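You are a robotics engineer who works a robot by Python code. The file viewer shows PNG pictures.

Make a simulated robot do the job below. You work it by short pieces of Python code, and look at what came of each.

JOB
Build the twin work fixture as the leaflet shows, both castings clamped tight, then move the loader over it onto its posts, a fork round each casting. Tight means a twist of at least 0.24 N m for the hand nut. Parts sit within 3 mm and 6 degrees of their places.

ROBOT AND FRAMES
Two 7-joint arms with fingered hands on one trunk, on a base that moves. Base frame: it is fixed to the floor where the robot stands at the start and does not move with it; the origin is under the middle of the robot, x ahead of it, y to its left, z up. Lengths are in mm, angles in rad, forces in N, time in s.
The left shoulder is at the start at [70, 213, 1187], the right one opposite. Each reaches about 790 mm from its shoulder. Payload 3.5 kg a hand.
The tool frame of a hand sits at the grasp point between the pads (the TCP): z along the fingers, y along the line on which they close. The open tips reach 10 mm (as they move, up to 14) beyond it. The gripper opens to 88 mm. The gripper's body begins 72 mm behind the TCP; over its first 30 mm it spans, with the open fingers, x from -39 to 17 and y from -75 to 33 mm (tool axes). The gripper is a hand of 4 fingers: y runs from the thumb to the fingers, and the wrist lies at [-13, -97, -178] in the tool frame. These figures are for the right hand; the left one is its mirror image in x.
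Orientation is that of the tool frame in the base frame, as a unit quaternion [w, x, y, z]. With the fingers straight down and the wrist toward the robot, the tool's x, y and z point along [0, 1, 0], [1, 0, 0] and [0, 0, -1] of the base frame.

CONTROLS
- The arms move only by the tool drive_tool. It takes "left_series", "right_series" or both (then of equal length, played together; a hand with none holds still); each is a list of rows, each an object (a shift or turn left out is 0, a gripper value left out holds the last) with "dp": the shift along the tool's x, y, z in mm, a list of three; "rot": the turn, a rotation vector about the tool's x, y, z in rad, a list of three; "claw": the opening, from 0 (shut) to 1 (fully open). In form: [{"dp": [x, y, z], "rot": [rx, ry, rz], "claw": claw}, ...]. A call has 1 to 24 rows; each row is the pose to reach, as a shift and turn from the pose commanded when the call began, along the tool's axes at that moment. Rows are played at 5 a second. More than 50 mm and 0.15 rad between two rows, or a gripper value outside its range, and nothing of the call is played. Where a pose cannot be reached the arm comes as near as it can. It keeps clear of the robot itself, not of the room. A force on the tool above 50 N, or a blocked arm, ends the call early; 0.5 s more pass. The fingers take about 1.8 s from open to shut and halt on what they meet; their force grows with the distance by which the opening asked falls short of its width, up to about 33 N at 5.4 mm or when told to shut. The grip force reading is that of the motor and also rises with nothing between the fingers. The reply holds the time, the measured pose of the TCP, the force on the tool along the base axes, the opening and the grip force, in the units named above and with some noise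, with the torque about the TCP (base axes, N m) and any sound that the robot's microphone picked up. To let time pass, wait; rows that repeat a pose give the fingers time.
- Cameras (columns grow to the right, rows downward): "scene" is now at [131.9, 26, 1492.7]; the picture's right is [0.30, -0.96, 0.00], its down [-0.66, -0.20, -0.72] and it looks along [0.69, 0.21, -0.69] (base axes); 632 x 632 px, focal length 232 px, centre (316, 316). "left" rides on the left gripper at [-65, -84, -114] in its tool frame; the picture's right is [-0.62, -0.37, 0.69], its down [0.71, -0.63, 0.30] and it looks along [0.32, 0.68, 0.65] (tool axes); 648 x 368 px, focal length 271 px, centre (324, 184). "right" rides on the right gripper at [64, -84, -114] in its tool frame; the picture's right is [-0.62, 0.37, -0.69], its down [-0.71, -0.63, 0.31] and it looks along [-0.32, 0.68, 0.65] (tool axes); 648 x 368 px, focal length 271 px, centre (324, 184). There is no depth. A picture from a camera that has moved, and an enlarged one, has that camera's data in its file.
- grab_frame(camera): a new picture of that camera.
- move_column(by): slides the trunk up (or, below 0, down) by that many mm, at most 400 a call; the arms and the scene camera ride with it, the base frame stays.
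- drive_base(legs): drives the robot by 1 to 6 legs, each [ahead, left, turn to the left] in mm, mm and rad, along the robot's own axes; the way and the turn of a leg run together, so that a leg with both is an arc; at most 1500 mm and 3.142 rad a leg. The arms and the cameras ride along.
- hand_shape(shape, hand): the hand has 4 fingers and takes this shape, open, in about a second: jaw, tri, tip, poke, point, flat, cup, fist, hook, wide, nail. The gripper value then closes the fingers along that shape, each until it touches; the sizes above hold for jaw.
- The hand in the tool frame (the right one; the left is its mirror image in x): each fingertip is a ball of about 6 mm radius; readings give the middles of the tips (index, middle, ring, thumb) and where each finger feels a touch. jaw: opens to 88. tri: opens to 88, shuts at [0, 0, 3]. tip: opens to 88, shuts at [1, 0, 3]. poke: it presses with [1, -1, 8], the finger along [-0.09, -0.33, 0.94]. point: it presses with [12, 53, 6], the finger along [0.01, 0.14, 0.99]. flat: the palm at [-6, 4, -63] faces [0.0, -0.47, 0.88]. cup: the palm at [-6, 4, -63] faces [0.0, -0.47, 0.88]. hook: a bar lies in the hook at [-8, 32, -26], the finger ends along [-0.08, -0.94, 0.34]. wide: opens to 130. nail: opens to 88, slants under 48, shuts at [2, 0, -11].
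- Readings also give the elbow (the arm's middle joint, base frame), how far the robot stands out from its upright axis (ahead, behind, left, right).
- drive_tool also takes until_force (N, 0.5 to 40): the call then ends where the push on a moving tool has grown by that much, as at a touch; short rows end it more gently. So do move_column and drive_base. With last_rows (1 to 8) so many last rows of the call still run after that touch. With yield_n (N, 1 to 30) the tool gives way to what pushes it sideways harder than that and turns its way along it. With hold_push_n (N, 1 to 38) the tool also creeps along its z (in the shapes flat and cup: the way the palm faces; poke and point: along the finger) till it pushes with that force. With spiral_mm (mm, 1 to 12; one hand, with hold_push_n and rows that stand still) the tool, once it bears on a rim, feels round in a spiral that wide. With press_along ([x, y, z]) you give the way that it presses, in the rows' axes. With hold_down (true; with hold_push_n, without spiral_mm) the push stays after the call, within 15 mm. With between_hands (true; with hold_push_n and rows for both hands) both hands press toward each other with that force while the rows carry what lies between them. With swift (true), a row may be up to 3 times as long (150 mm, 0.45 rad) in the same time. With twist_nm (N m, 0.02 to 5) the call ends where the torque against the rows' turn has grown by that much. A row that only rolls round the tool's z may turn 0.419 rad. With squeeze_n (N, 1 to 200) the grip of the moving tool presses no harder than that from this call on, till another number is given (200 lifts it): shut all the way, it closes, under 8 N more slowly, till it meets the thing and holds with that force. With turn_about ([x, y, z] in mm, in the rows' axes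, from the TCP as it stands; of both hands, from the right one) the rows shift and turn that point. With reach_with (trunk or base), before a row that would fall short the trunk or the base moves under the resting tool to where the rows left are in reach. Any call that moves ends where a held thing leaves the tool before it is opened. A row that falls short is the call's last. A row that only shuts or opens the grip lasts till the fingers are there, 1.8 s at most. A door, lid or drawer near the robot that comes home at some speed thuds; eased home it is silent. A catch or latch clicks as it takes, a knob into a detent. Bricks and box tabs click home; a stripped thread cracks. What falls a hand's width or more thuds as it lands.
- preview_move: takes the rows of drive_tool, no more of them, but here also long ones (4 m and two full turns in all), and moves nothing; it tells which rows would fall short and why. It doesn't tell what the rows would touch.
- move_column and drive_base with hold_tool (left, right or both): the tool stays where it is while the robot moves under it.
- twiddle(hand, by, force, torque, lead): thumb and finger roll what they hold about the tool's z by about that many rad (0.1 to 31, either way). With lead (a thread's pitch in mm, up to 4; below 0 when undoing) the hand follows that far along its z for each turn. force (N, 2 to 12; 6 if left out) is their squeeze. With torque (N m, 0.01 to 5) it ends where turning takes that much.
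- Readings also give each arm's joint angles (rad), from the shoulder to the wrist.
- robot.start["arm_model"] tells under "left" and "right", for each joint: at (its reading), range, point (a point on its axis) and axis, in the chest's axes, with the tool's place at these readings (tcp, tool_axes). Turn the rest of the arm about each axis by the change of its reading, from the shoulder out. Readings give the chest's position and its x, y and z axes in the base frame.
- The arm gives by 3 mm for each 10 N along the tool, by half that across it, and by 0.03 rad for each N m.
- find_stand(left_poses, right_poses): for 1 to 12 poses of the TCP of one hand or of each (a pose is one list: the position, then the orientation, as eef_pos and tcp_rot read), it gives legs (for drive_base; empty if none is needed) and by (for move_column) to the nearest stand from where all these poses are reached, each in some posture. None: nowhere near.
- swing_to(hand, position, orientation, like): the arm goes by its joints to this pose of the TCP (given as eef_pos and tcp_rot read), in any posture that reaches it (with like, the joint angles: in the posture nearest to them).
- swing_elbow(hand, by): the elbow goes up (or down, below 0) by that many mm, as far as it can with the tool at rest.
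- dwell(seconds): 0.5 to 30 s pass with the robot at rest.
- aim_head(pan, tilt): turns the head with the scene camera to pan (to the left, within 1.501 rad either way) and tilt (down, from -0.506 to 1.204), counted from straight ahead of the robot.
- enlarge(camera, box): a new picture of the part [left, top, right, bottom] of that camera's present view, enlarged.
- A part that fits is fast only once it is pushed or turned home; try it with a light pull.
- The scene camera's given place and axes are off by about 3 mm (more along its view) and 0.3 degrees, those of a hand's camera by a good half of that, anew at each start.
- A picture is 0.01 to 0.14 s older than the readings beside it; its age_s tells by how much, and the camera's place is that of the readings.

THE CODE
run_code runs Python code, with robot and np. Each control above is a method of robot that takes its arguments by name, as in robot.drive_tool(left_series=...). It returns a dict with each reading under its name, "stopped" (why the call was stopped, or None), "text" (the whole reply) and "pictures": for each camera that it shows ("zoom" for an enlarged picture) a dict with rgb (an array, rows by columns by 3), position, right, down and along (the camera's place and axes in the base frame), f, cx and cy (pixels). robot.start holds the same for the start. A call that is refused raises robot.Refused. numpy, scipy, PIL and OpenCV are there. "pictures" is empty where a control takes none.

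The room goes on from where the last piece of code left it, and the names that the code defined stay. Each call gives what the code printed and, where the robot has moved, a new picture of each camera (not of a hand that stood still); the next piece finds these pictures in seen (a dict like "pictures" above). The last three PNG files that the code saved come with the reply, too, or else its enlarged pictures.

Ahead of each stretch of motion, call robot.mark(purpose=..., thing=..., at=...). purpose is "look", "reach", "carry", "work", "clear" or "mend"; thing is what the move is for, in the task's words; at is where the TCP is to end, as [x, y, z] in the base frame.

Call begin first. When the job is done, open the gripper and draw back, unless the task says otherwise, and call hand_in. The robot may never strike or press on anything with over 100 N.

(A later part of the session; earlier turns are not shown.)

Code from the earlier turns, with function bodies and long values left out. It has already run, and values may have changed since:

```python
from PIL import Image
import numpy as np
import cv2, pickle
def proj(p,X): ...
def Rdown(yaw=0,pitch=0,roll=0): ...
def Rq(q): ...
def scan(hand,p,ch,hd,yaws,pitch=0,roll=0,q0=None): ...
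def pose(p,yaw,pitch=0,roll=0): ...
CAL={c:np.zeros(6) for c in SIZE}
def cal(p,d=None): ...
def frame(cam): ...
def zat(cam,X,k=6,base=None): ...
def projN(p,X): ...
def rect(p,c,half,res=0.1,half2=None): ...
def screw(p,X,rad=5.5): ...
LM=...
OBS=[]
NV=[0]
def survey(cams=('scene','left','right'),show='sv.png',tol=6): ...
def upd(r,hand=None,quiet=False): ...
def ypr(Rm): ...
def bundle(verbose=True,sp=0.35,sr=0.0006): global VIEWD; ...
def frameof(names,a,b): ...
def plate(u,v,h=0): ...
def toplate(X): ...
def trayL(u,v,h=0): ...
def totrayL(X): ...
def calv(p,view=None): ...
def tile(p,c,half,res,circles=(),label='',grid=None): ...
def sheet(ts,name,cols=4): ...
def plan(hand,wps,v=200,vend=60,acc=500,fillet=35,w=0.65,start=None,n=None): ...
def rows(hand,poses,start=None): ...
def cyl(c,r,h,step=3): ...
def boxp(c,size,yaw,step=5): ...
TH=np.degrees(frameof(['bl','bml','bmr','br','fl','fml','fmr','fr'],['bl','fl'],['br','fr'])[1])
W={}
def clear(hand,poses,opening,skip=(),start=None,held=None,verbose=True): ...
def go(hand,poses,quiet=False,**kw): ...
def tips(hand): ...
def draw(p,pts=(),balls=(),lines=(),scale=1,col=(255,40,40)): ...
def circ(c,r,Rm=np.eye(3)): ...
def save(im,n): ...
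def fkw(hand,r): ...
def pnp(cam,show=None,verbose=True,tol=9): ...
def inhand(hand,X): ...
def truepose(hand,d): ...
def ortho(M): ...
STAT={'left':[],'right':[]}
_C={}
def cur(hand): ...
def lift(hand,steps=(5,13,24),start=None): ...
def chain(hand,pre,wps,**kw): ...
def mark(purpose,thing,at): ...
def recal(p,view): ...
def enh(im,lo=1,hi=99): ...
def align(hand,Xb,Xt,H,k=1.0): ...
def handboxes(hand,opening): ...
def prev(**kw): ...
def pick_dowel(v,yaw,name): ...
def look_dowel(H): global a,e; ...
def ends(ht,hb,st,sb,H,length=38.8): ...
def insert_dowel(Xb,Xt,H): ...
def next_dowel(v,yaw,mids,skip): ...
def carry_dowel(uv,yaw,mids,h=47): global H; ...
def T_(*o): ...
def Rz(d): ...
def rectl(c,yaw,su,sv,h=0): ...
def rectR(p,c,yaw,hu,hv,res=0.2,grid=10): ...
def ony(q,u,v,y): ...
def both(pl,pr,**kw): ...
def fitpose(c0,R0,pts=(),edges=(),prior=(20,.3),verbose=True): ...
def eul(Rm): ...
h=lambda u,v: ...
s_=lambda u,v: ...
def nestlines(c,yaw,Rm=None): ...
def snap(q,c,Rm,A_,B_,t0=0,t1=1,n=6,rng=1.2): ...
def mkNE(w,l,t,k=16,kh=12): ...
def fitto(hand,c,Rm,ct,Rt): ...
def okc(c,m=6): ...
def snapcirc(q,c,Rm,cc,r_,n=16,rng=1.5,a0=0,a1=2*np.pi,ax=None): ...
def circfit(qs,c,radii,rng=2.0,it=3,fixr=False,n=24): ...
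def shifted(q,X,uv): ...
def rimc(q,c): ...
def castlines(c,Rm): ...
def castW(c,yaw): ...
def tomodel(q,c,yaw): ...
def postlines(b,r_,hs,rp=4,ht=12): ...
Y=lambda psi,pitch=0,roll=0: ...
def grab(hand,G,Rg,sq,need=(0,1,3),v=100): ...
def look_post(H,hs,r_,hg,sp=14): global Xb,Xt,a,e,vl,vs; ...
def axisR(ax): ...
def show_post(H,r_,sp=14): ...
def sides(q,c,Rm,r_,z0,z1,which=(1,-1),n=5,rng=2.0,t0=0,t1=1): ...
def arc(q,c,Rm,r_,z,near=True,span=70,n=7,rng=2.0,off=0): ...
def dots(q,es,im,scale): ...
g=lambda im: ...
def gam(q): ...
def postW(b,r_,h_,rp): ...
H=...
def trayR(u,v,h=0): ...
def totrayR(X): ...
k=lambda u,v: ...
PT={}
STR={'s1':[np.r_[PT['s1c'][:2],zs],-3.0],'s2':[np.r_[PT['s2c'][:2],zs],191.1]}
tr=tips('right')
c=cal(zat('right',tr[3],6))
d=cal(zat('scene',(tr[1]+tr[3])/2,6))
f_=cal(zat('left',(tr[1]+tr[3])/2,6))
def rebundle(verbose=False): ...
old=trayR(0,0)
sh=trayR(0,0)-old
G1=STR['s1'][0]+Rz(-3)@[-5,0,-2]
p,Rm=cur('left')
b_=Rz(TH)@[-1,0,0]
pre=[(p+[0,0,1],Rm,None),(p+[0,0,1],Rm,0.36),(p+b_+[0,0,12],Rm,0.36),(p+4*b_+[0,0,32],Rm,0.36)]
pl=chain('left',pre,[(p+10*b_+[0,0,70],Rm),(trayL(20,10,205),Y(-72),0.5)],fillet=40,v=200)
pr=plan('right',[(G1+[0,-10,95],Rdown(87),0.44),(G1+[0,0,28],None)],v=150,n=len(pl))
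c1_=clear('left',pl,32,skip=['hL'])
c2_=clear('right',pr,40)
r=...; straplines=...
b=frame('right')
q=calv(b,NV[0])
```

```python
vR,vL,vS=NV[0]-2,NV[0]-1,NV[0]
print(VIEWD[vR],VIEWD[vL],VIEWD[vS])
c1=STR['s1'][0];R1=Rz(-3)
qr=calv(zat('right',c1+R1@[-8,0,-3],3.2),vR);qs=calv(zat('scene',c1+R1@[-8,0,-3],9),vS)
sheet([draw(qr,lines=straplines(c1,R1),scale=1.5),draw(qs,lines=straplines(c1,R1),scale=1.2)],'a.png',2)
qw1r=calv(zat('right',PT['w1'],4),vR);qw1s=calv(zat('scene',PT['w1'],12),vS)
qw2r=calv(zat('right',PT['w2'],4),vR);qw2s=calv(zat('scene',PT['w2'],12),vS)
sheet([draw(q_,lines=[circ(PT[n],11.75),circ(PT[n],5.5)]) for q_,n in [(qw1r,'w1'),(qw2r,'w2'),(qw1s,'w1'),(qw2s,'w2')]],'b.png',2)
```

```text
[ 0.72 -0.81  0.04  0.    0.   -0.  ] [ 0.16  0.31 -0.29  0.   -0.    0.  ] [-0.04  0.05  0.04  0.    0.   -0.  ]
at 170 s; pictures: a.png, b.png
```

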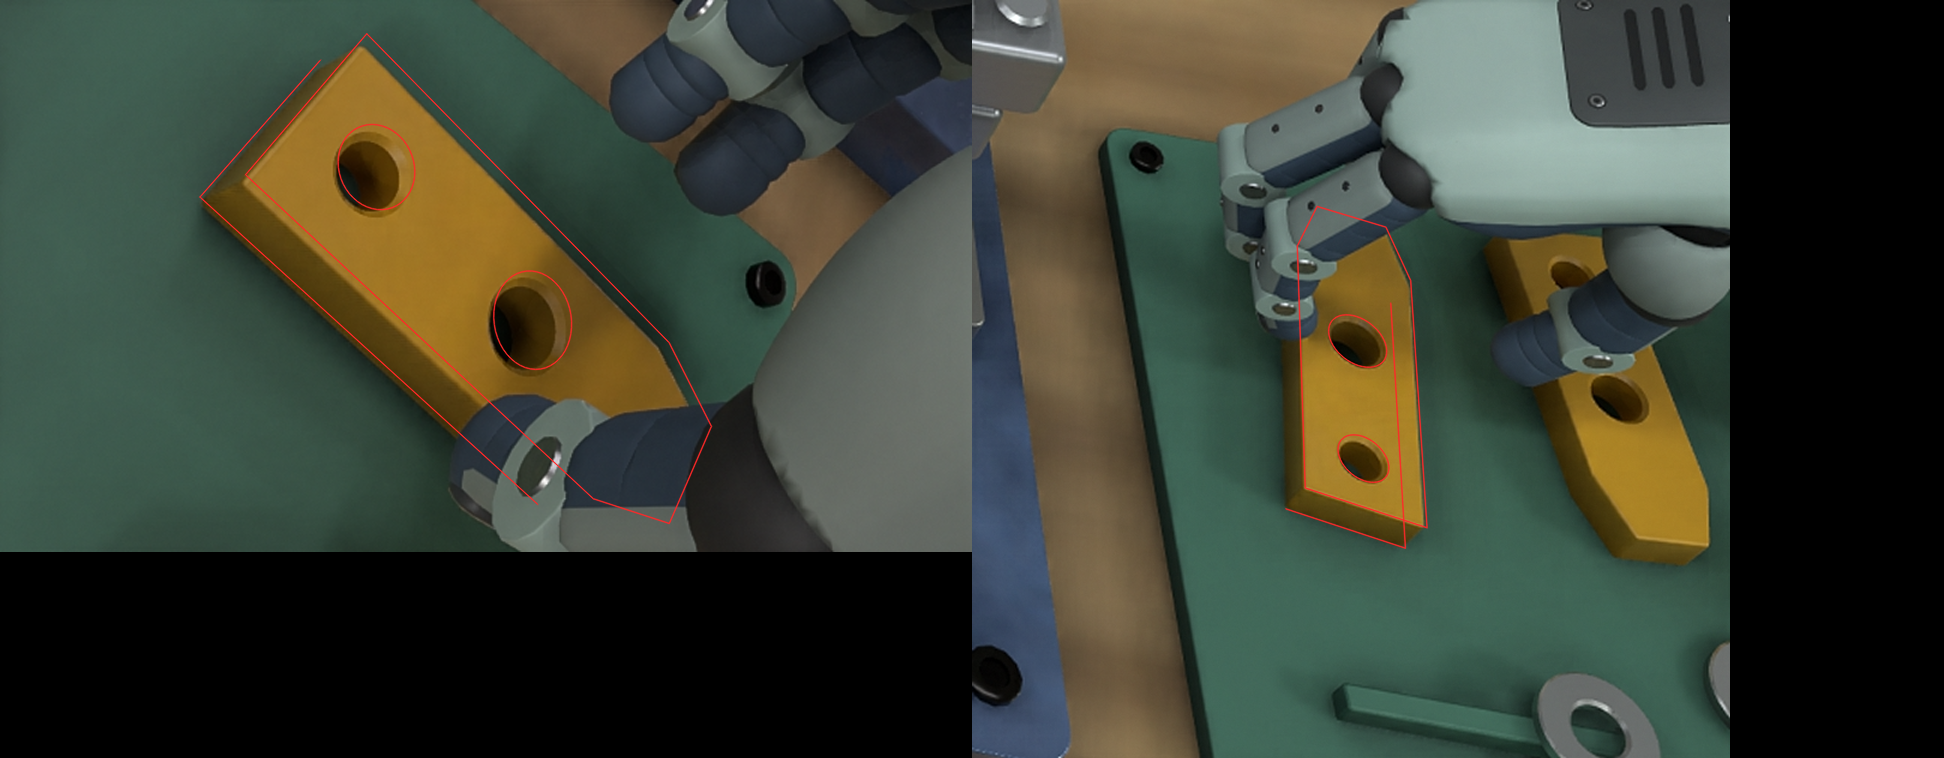

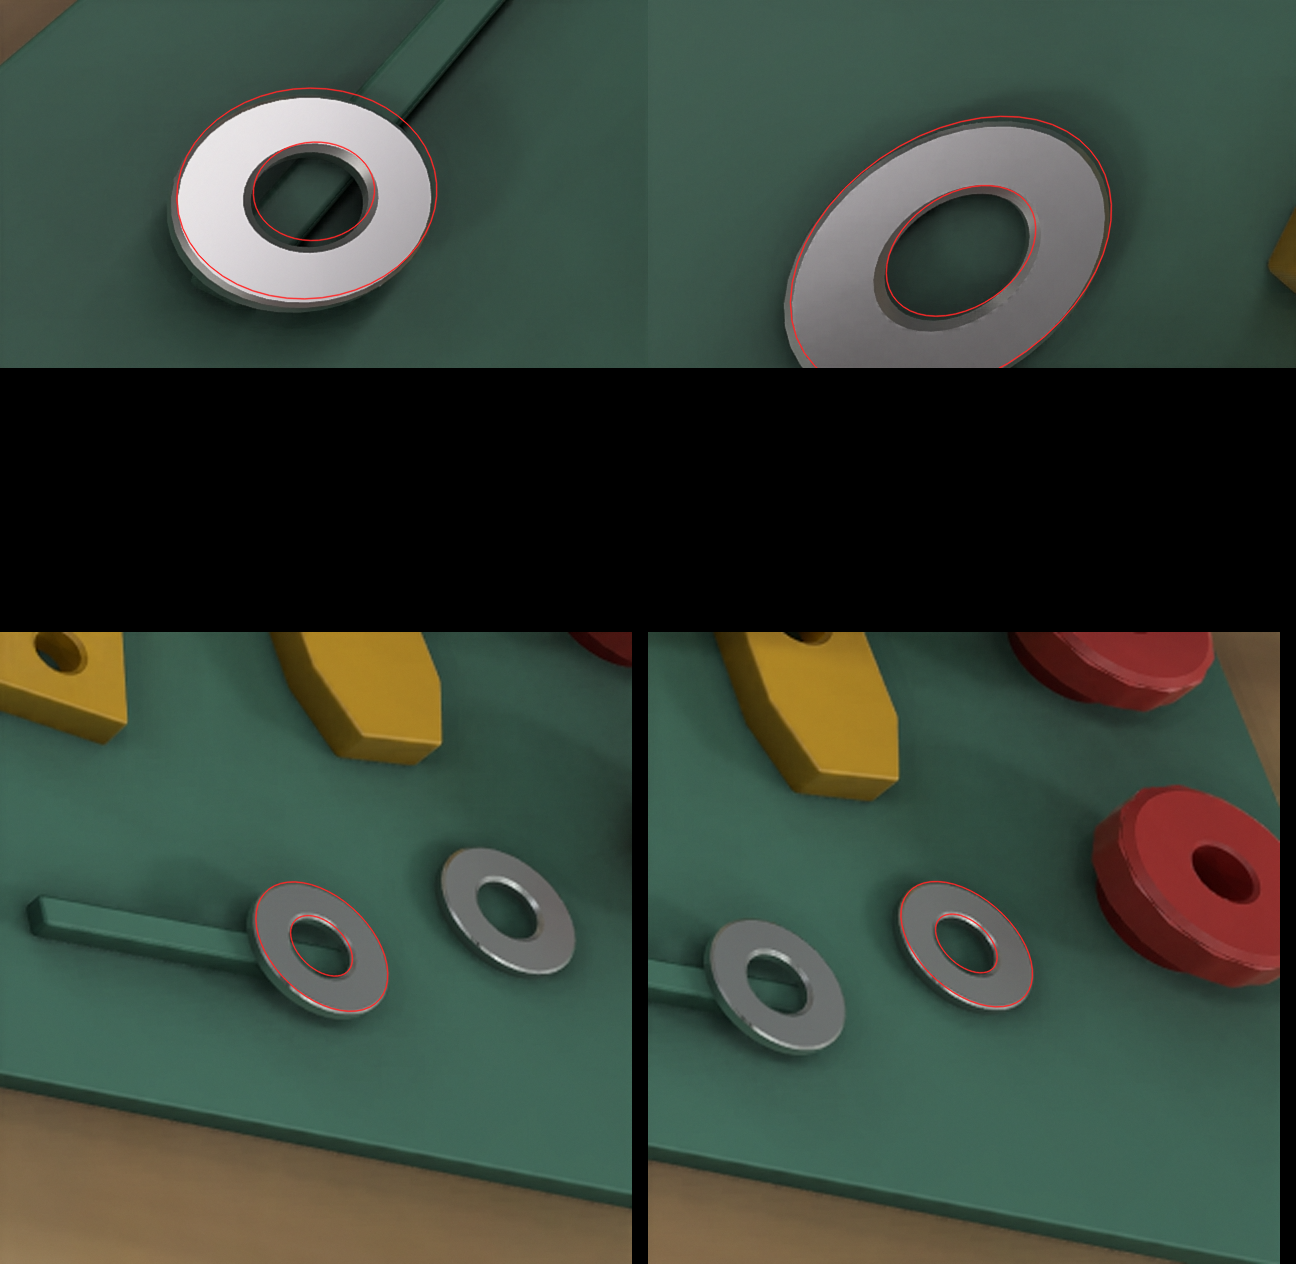

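```python
ca,_=circfit([qr,qs],c1+[0,-0.5,-0.5],[6.5],rng=1.5)
cb,_=circfit([qr,qs],c1+R1@[-30,-0.5,-0.5],[5.5],rng=1.5)
print(np.degrees(np.arctan2(*(ca-cb)[[1,0]])),np.linalg.norm(ca-cb),totrayR(ca))
cw1,_=circfit([qw1r,qw1s],PT['w1']+[0,-.5,-.5],[11.5,6.0],rng=1.0);cw2,_=circfit([qw2r,qw2s],PT['w2']+[0,-.5,-.5],[11.5,6.0],rng=1.0)
print(totrayR(cw1),totrayR(cw2))
sp=robot.start['pictures']['scene'];sp=dict(sp);sp['cam']='scene'
u,v=proj(cal(sp),trayR(0,0));print(u,v)
u=int(u);v=int(v)
save(cv2.resize(sp['rgb'][max(v-50,0):v+50,max(u-50,0):u+50],None,fx=7,fy=7,interpolation=cv2.INTER_CUBIC),'st.png')
sheet([draw(qr,lines=[circ(ca,6.5),circ(cb,5.5)],scale=1.5),draw(qs,lines=[circ(ca,6.5),circ(cb,5.5)],scale=1.2)],'a.png',2)
print(cur('right')[0],ypr(cur('right')[1]))
```

```text
[ 764.48 -134.13  900.46] [6.38] med 0.05 41
[ 734.08 -132.48  899.81] [4.83] med 0.13 44
-3.0953799053886932 30.454456360506217 [27.52 53.55 12.46]
[ 687.14 -176.09  900.11] [11.5   6.12] med 0.05 85
[ 709.89 -217.7   891.2 ] [11.81  5.5 ] med 0.11 89
[-54.21  20.97  12.11] [-36.51 -23.03   3.2 ]
429.39299486472385 338.11903819449816
[ 759.03 -134.97  926.45] [87.03 -0.12  0.15]
at 170 s; pictures: st.png, a.png
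```

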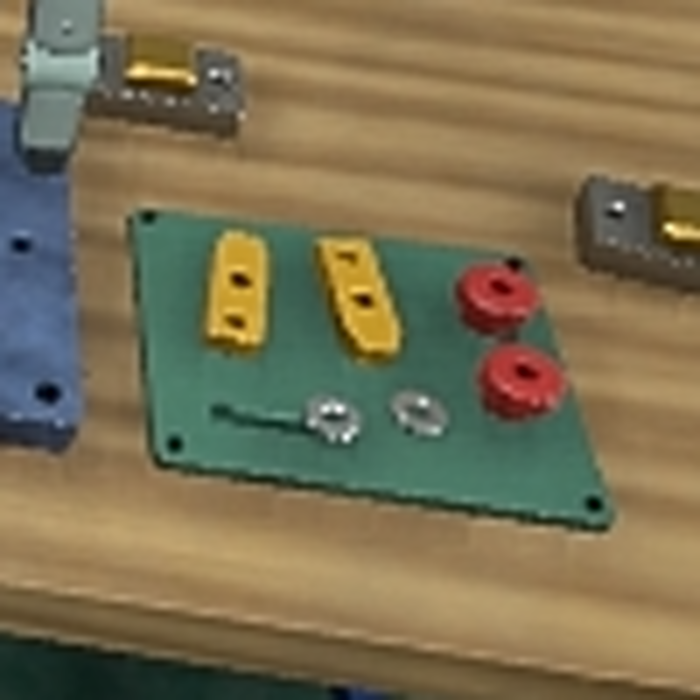

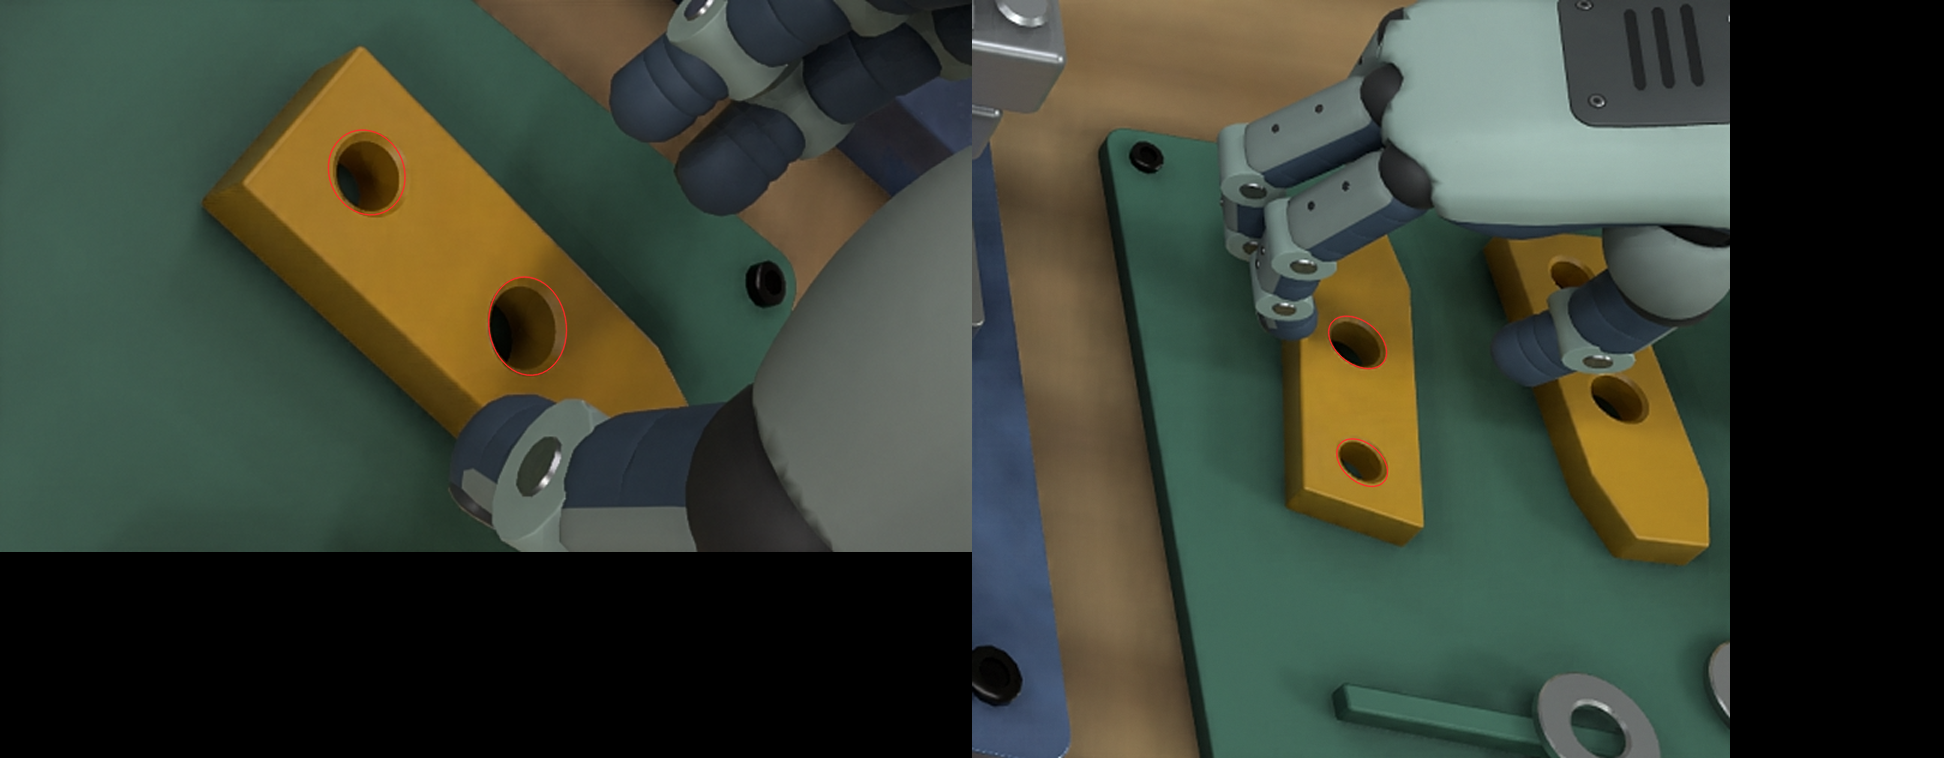

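```python
def hoff(hand,view):
    b=frame(hand);M=ortho(np.array([b['right'],b['down'],b['along']],float).T);return M@VIEWD[view][:3]
STR['s1']=[np.array([764.4,-134.1,900.2]),-3.1];PT['w1']=cw1;PT['w2']=cw2
off=hoff('right',vR);print(off)
G1=STR['s1'][0]+Rz(-3.1)@[-5,0,-0.6]-off;Rg=Rdown(86.9)
ps=plan('right',[(G1,Rg)],v=80)
c_=clear('right',ps,38,skip=('s1',))
if okc(c_,3) and prev(right=ps):
    mark('reach','strap',G1)
    r=go('right',ps,until_force=4)
    print(cur('right')[0]-G1,r['right_fingertips'],r.get('right_touch'))
```

```text
[-0.07  0.81  0.72]
clearance (mm,row,box) {'s2': (10.7, 2, 0)}
preview: every row is in reach
right pos [ 760.6 -134.7  898.8] ypr [87.14 -0.12  0.23] F [-0.1, -0.8, 0.3] M [0.0, -0.01, -0.02] w 38.0 gf 0.1
{"right joints allow a turn about the tool's z of": [5.236, -2.269]}
[-0.7   0.1   0.42] [[7.9, 24.6, 4.1], [-6.5, 25.0, 1.8], [-20.5, -5.7, -46.6], [0.3, -25.3, 1.7]] None
at 171 s; pictures: scene, right
```

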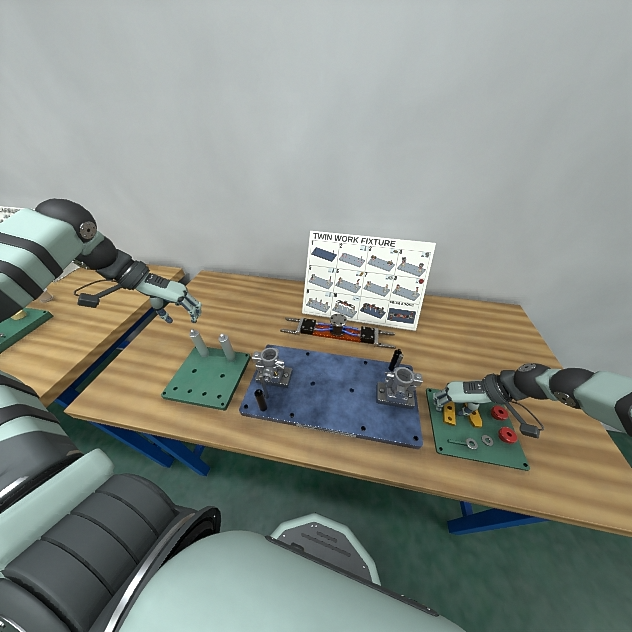

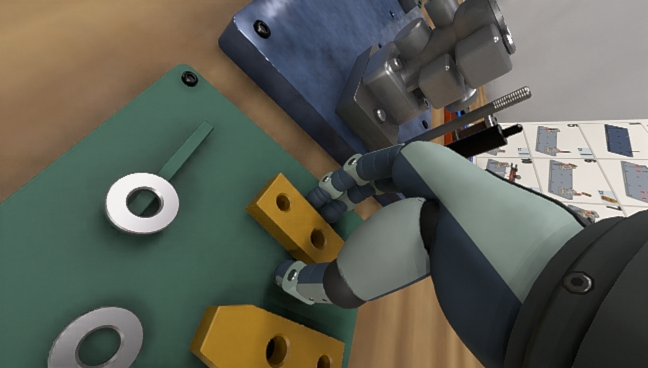

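```python
p,Rh=cur('right')
r=go('right',[(p,Rh,0.0),(p,Rh,0.0)],squeeze_n=14);print(r['right_fingertips'],r.get('right_touch'))
survey(cams=('right','scene'),show=None);rebundle();vR,vS=NV[0]-1,NV[0]
c1=STR['s1'][0];R1=Rz(-3.1)
qr=calv(zat('right',c1+R1@[-8,0,-3],3),vR);qs=calv(zat('scene',c1+R1@[-8,0,-3],9),vS)
sheet([draw(qr,lines=straplines(c1,R1),scale=1.5),draw(qs,lines=straplines(c1,R1),scale=1.2)],'a.png',2)
print(VIEWD[vR],hoff('right',vR))
```

```text
right pos [ 760.5 -134.7  899. ] ypr [87.14 -0.12  0.11] F [0.0, 0.8, -0.5] M [-0.02, 0.02, -0.03] w 20.0 gf 13.6
{'left_mean force': [-0.24, 0.18, -0.16], 'right_mean force': [0.1, 0.0, -0.06], 'right_touch': [[8.2, 12.0, 3.0], [-8.2, 11.7, 2.4], None, [-0.7, -14.1, 3.1]], "right joints allow a turn about the tool's z of": [5.236, -2.269]}
[[8.3, 15.4, 4.4], [-7.5, 15.3, 3.3], [-20.7, -6.3, -48.9], [0.0, -18.0, 3.7]] [[8.2, 12.0, 3.0], [-8.2, 11.7, 2.4], None, [-0.7, -14.1, 3.1]]
dropped [(41, 'bl'), (42, 'br'), (42, 'Lbl')]
[ 0.36  0.01  0.07 -0.    0.    0.  ] [0.26 0.16 0.2 ]
at 173 s; pictures: scene, right, a.png
```

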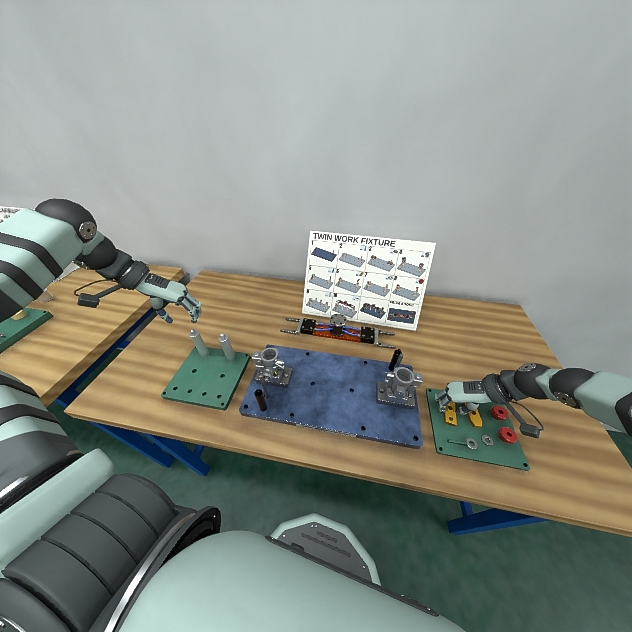

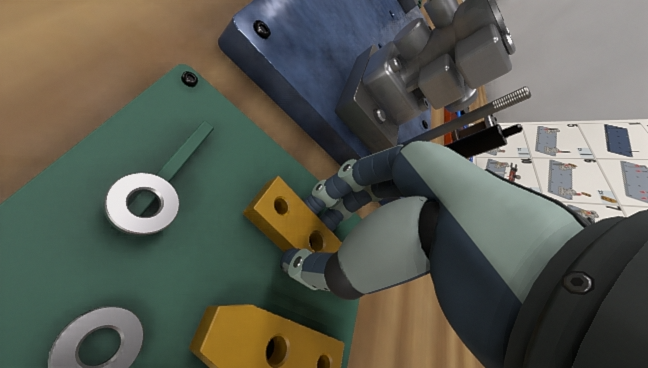

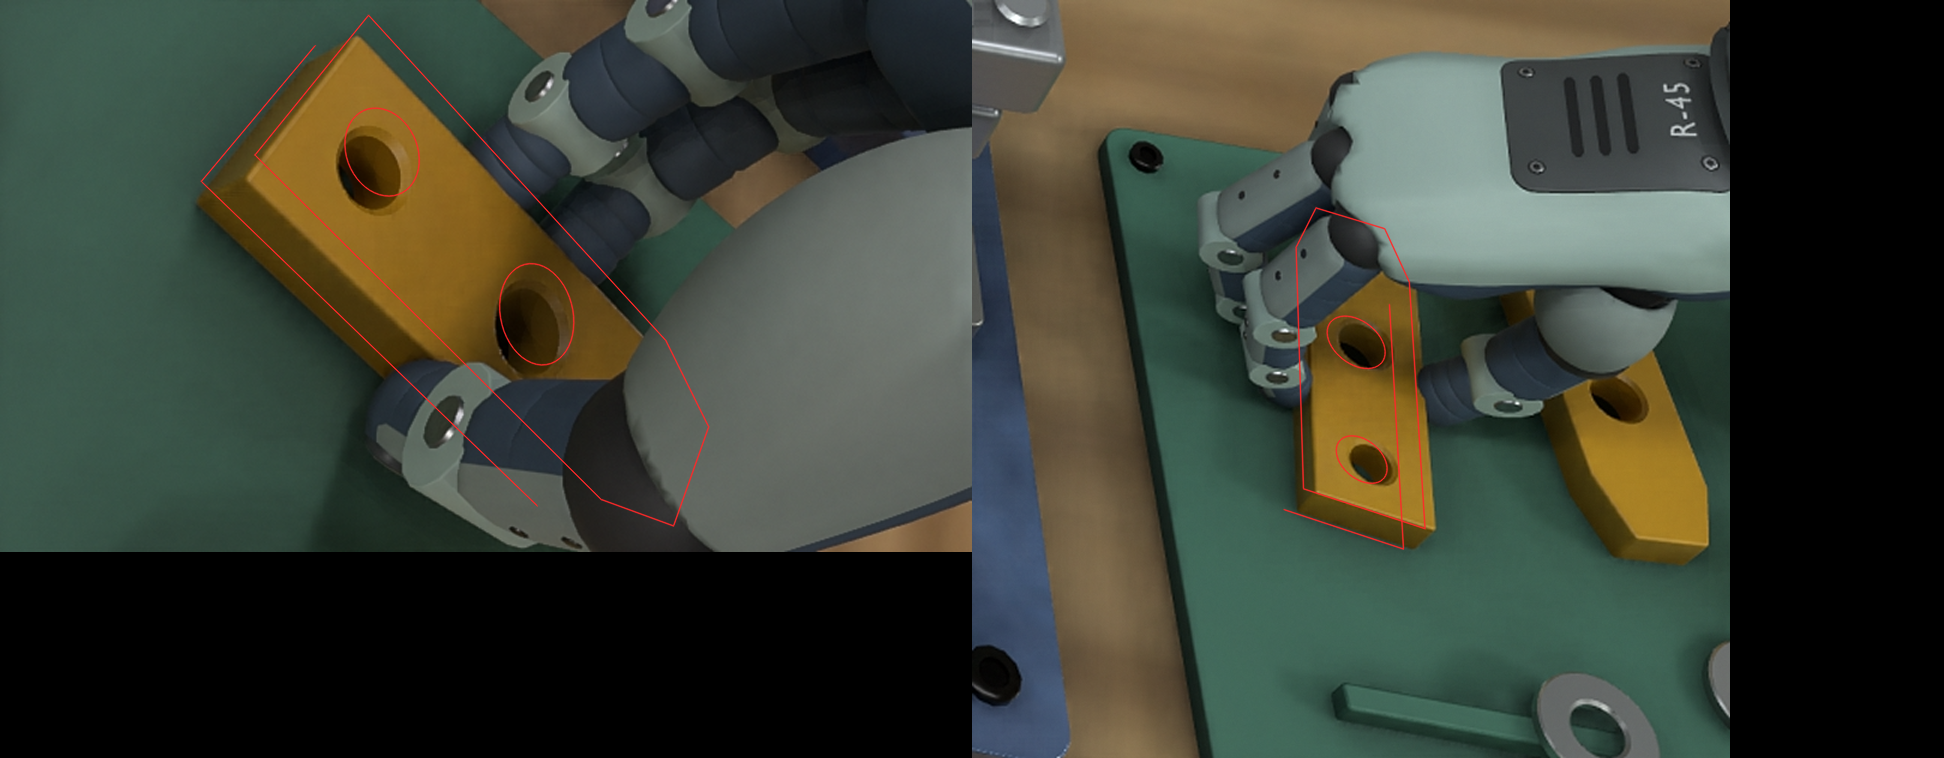

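```python
def fit_strap(qs,c,Rm,rng=1.5,it=3,prior=(20,.3),verbose=True):
    for i in range(it):
        E=[]
        for q in qs:
            l=Rm.T@(q['position']-c)
            for sy in (1,-1):
                vis=l[1]*sy>13
                zz=-11.7 if vis else -0.3
                E+=snap(q,c,Rm,(-41,13*sy,zz),(20,13*sy,zz),n=14,rng=rng)
                if vis: E+=snap(q,c,Rm,(-41,12.8*sy,-.2),(20,12.8*sy,-.2),n=14,rng=rng)
            vis=l[0]<-42
            E+=snap(q,c,Rm,(-42,-12,-11.7 if vis else -.3),(-42,12,-11.7 if vis else -.3),n=8,rng=rng)
            if vis: E+=snap(q,c,Rm,(-41.8,-12,-.2),(-41.8,12,-.2),n=8,rng=rng)
            vis=l[0]>34
            E+=snap(q,c,Rm,(34,-7,-11.7 if vis else -.3),(34,7,-11.7 if vis else -.3),n=6,rng=rng)
        def yel(e):
            q,uv=e[0],e[3];u,v=int(uv[0]),int(uv[1]);w=q['rgb'][max(v-4,0):v+5,max(u-4,0):u+5].reshape(-1,3).astype(float)
            return ((w[:,0]>1.8*w[:,2])&(w[:,0]>1.1*w[:,1])&(w[:,0]>35)).mean()>.25
        E=[e for e in E if yel(e)]
        c,Rm=fitpose(c,Rm,edges=E,prior=prior,verbose=verbose and i==it-1);rng=max(rng*.6,.6)
    return c,Rm
c1n,R1n=fit_strap([qr,qs],c1+[0,-1.7,0],Rz(-2.3))
print(c1n,eul(R1n))
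sheet([draw(qr,lines=straplines(c1n,R1n),scale=1.5),draw(qs,lines=straplines(c1n,R1n),scale=1.2)],'a.png',2)
p,Rh=cur('right');p=p+hoff('right',vR)
SH=(Rh.T@(c1n-p),Rh.T@R1n);print(SH)
```

```text
rms 0.14 sd [0.05 0.06 0.09] [0.3  0.19 0.12] 
[ 764.92 -136.26  899.84] [-9.07 -0.38  0.05]
(array([-6.1 , -1.54, -0.15]), array([[-1.  ,  0.01,  0.01],
       [ 0.01,  1.  , -0.  ],
       [-0.01, -0.  , -1.  ]]))
at 173 s; pictures: a.png
```

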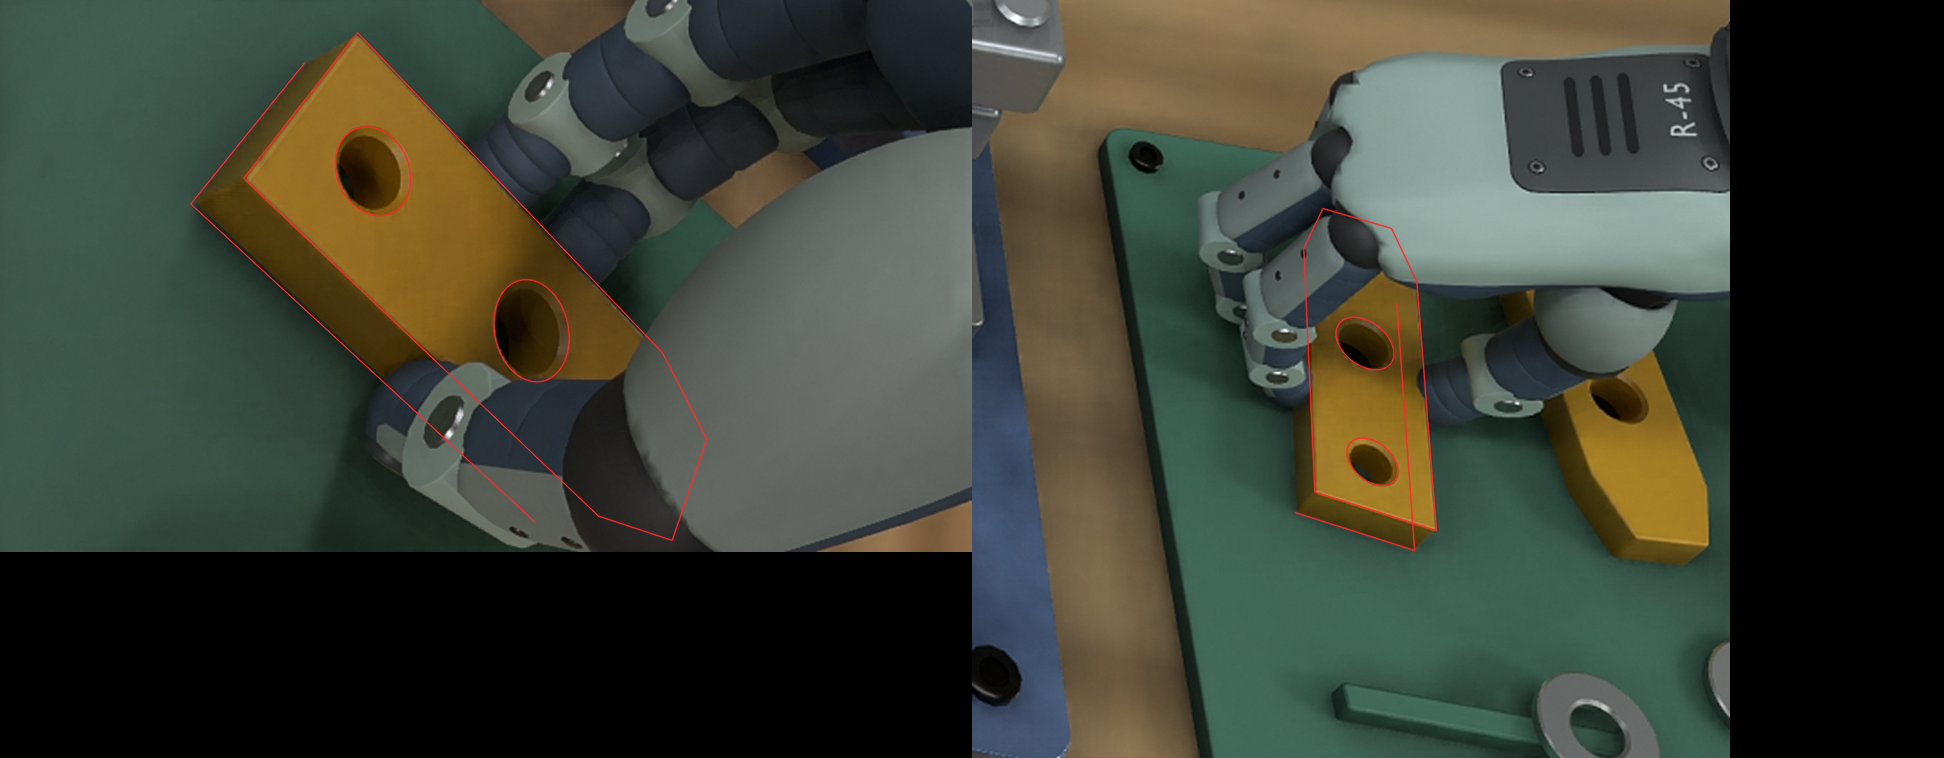

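```python
def handfor(c,Rm,H):
    Rh=Rm@H[1].T;return c-Rh@H[0],Rh
pT,RT=handfor(plate(-62,168,127),Rz(TH),SH);print(pT,ypr(RT),toplate(cur('right')[0]))
p,Rh=cur('right')
a_=toplate(p)
wps=[(p+[0,0,45],Rh),(plate(-75,-215,150),Y(83)),(plate(-72,90,160),Y(89)),(pT+[0,0,22],RT),(pT,RT)]
ps=plan('right',wps,v=220,fillet=50);print(len(ps))
HS=([-42,-15,-1],[38,12,13])
c_=clear('right',ps,22,skip=('s1',),held=HS)
print(prev(right=ps))
```

```text
[ 642.8   335.81 1028.8 ] [96.23 -0.17  0.59] [  -8.33 -311.15   -2.38]
17
clearance (mm,row,box) {'studL': (9.6, 17, 5), 'castL': (6.3, 17, 5), 'castR': (21.0, 5, 5), 'hL': (20.1, 17, 5), 's2': (18.6, 1, 0)}
preview: every row is in reach
True
at 173 s; pictures: scene
```

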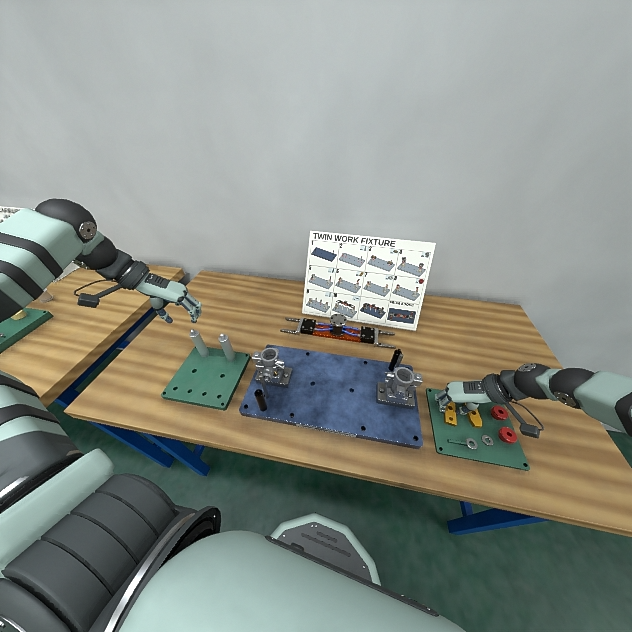

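```python
pT,RT=handfor(plate(-62.5,168,129),Rz(TH),SH)
wps=[(p+[0,0,50],Rh),(plate(-80,-220,150),Y(83)),(plate(-72,90,160),Y(89)),(pT+[0,0,22],RT),(pT,RT)]
ps=plan('right',wps,v=220,fillet=50)
c_=clear('right',ps,22,skip=('s1',),held=HS)
if okc(c_,6) and prev(right=ps):
    mark('carry','strap',handfor(plate(-62,168,90.5),Rz(TH),SH)[0])
    r=go('right',ps);print(cur('right')[0]-pT,r['right_fingertips'],r.get('right_touch'))
    W.pop('s1',None)
```

```text
clearance (mm,row,box) {'studL': (11.6, 17, 5), 'castL': (8.2, 17, 5), 'hL': (22.1, 17, 5), 's2': (18.6, 1, 0)}
preview: every row is in reach
right pos [ 646.6  336.1 1029.8] ypr [95.96 -0.11  0.12] F [-0.1, -0.1, -1.0] M [0.0, 0.0, -0.01] w 19.7 gf 13.8
{'right_touch': [[7.6, 11.7, 3.0], [-6.9, 13.7, 3.0], None, [-0.4, -14.2, 2.1]], "right joints allow a turn about the tool's z of": [0.524, -0.349]}
[4.4  0.63 0.14] [[7.3, 15.0, 3.2], [-7.2, 16.3, 2.4], [-20.7, -4.0, -55.7], [0.0, -16.7, 1.8]] [[7.6, 11.7, 3.0], [-6.9, 13.7, 3.0], None, [-0.4, -14.2, 2.1]]
at 177 s; pictures: scene, right
```

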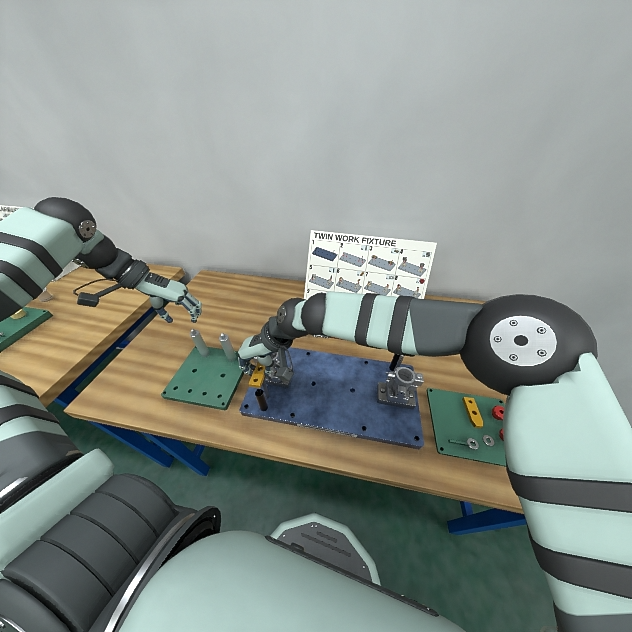

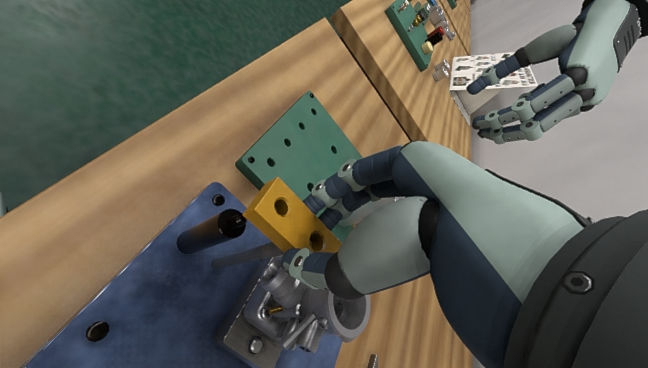

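```python
def look_strap(S,Hp,cams=('right','left','scene'),ks=(2.6,6,10),H=None,name='a.png'):
    survey(cams=cams,show=None);rebundle();vs=dict(zip(cams,range(NV[0]-len(cams)+1,NV[0]+1)))
    p,Rh=cur('right');p=p+hoff('right',vs['right']);H=H or SH;c=p+Rh@H[0];Rm=Rh@H[1]
    mid=(c+Hp)/2
    qs_=[calv(zat(cam,mid,k_),vs[cam]) for cam,k_ in zip(cams,ks)]
    c,Rm=fit_strap(qs_,c,Rm,rng=2.0,it=4)
    print('strap',toplate(c),eul(Rm),'heel hole',toplate(c+Rm@[-30,0,-12]),'stud hole bottom',toplate(c+Rm@[0,0,-12]))
    L=straplines(c,Rm)+[circ(S,5),circ(S-[0,0,20],5),circ(Hp,4),circ(Hp-[0,0,14],4),circ(Hp-[0,0,14],9)]
    sheet([draw(q_,lines=L,scale=1.4) for q_ in qs_],name,2)
    return c,Rm,qs_,vs
c,Rm,qq,vs=look_strap(plate(-62,168,106),plate(-92,168,92.5))
```

```text
dropped [(44, 'Lbr'), (45, 'br')]
rms 0.17 sd [0.04 0.05 0.07] [0.26 0.13 0.11] 
strap [-58.82 168.48 130.09] [ 0.98  1.04 -1.09] heel hole [-89.02 167.73 118.64] stud hole bottom [-59.03 168.25 118.09]
at 177 s; pictures: a.png
```

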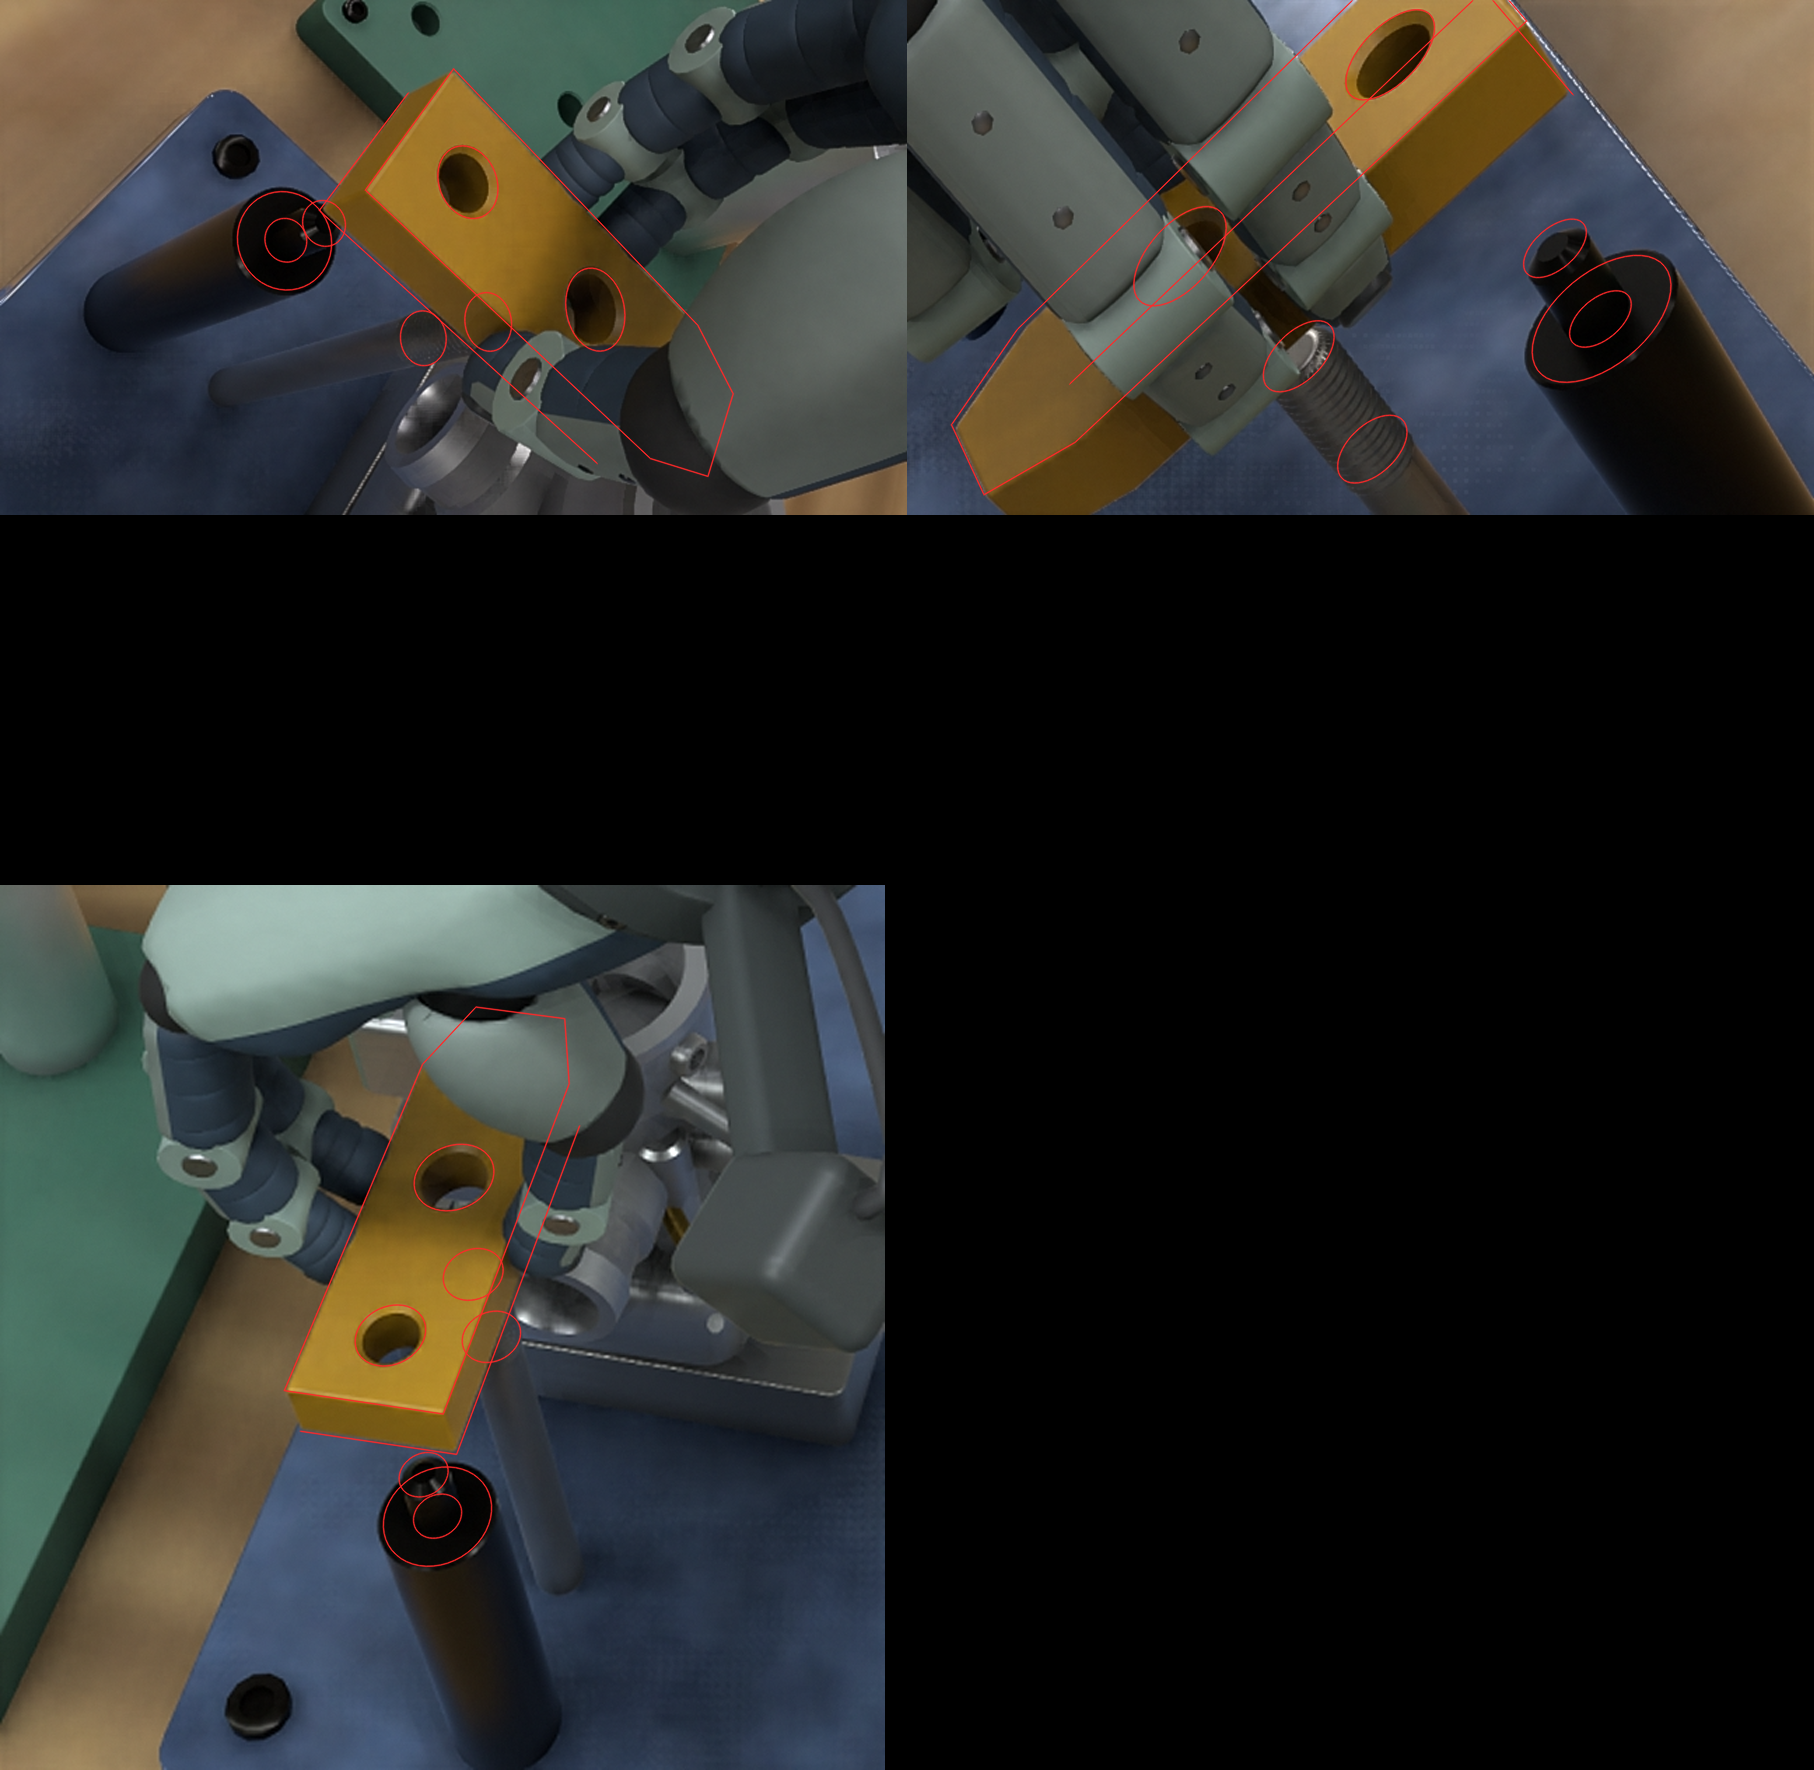

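```python
sh,_=circfit(qq,plate(-92,168,78.5),[9.2],rng=1.0);print(toplate(sh))
ct=plate(-62.2,168.1,90.5);Rt=Rz(TH)
pF,RF=fitto('right',c,Rm,ct,Rt);print(toplate(pF),ypr(RF))
ps=plan('right',[(pF+[0,0,33],RF),(pF+[0,0,-1.5],RF)],v=40,fillet=3);print(len(ps))
c_=clear('right',ps,22,skip=('studL','hL'))
print(prev(right=ps))
```

```text
[619.3  331.38 980.32] [9.88] med 0.05 57
[-92.12 167.88  78.48]
[-67.65 169.37  89.43] [95.02  0.99 -0.85]
6
clearance (mm,row,box) {'castL': (6.5, 6, 0)}
preview: every row is in reach
True
at 177 s; pictures: scene
```

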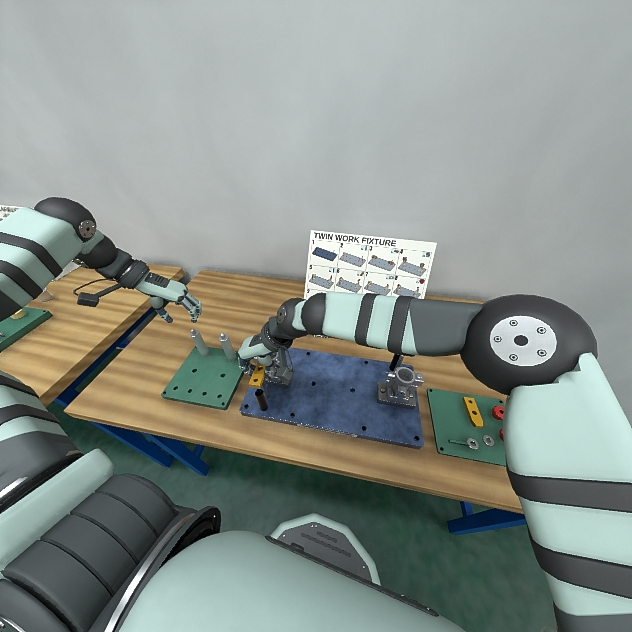

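```python
mark('carry','strap',pF)
r=go('right',ps,until_force=6);print(cur('right')[0]-pF,r['right_fingertips'],r.get('right_touch'))
c,Rm,qq,vs=look_strap(plate(-62,168,106),plate(-92,168,92.5))
```

```text
right pos [644.  335.7 991.8] ypr [94.94  1.12 -0.62] F [2.6, 0.2, 2.4] M [-0.02, 0.01, 0.02] w 19.7 gf 14.0
{'right_touch': [[8.1, 12.0, 2.9], [-6.8, 12.1, 2.9], None, [0.2, -14.9, 2.9]], "right joints allow a turn about the tool's z of": [0.524, -0.524]}
[-1.52  0.71  0.07] [[7.3, 15.0, 3.2], [-7.2, 16.3, 2.4], [-20.7, -4.0, -55.7], [0.1, -17.3, 3.1]] [[8.1, 12.0, 2.9], [-6.8, 12.1, 2.9], None, [0.2, -14.9, 2.9]]
dropped [(47, 'Lbr'), (48, 'bml'), (48, 'Lbr')]
rms 0.16 sd [0.04 0.06 0.08] [0.23 0.16 0.11] 
strap [-62.91 167.55  91.02] [-0.46  0.03  0.59] heel hole [-92.91 167.92  79.03] stud hole bottom [-62.91 167.67  79.02]
at 179 s; pictures: scene, right, a.png
```

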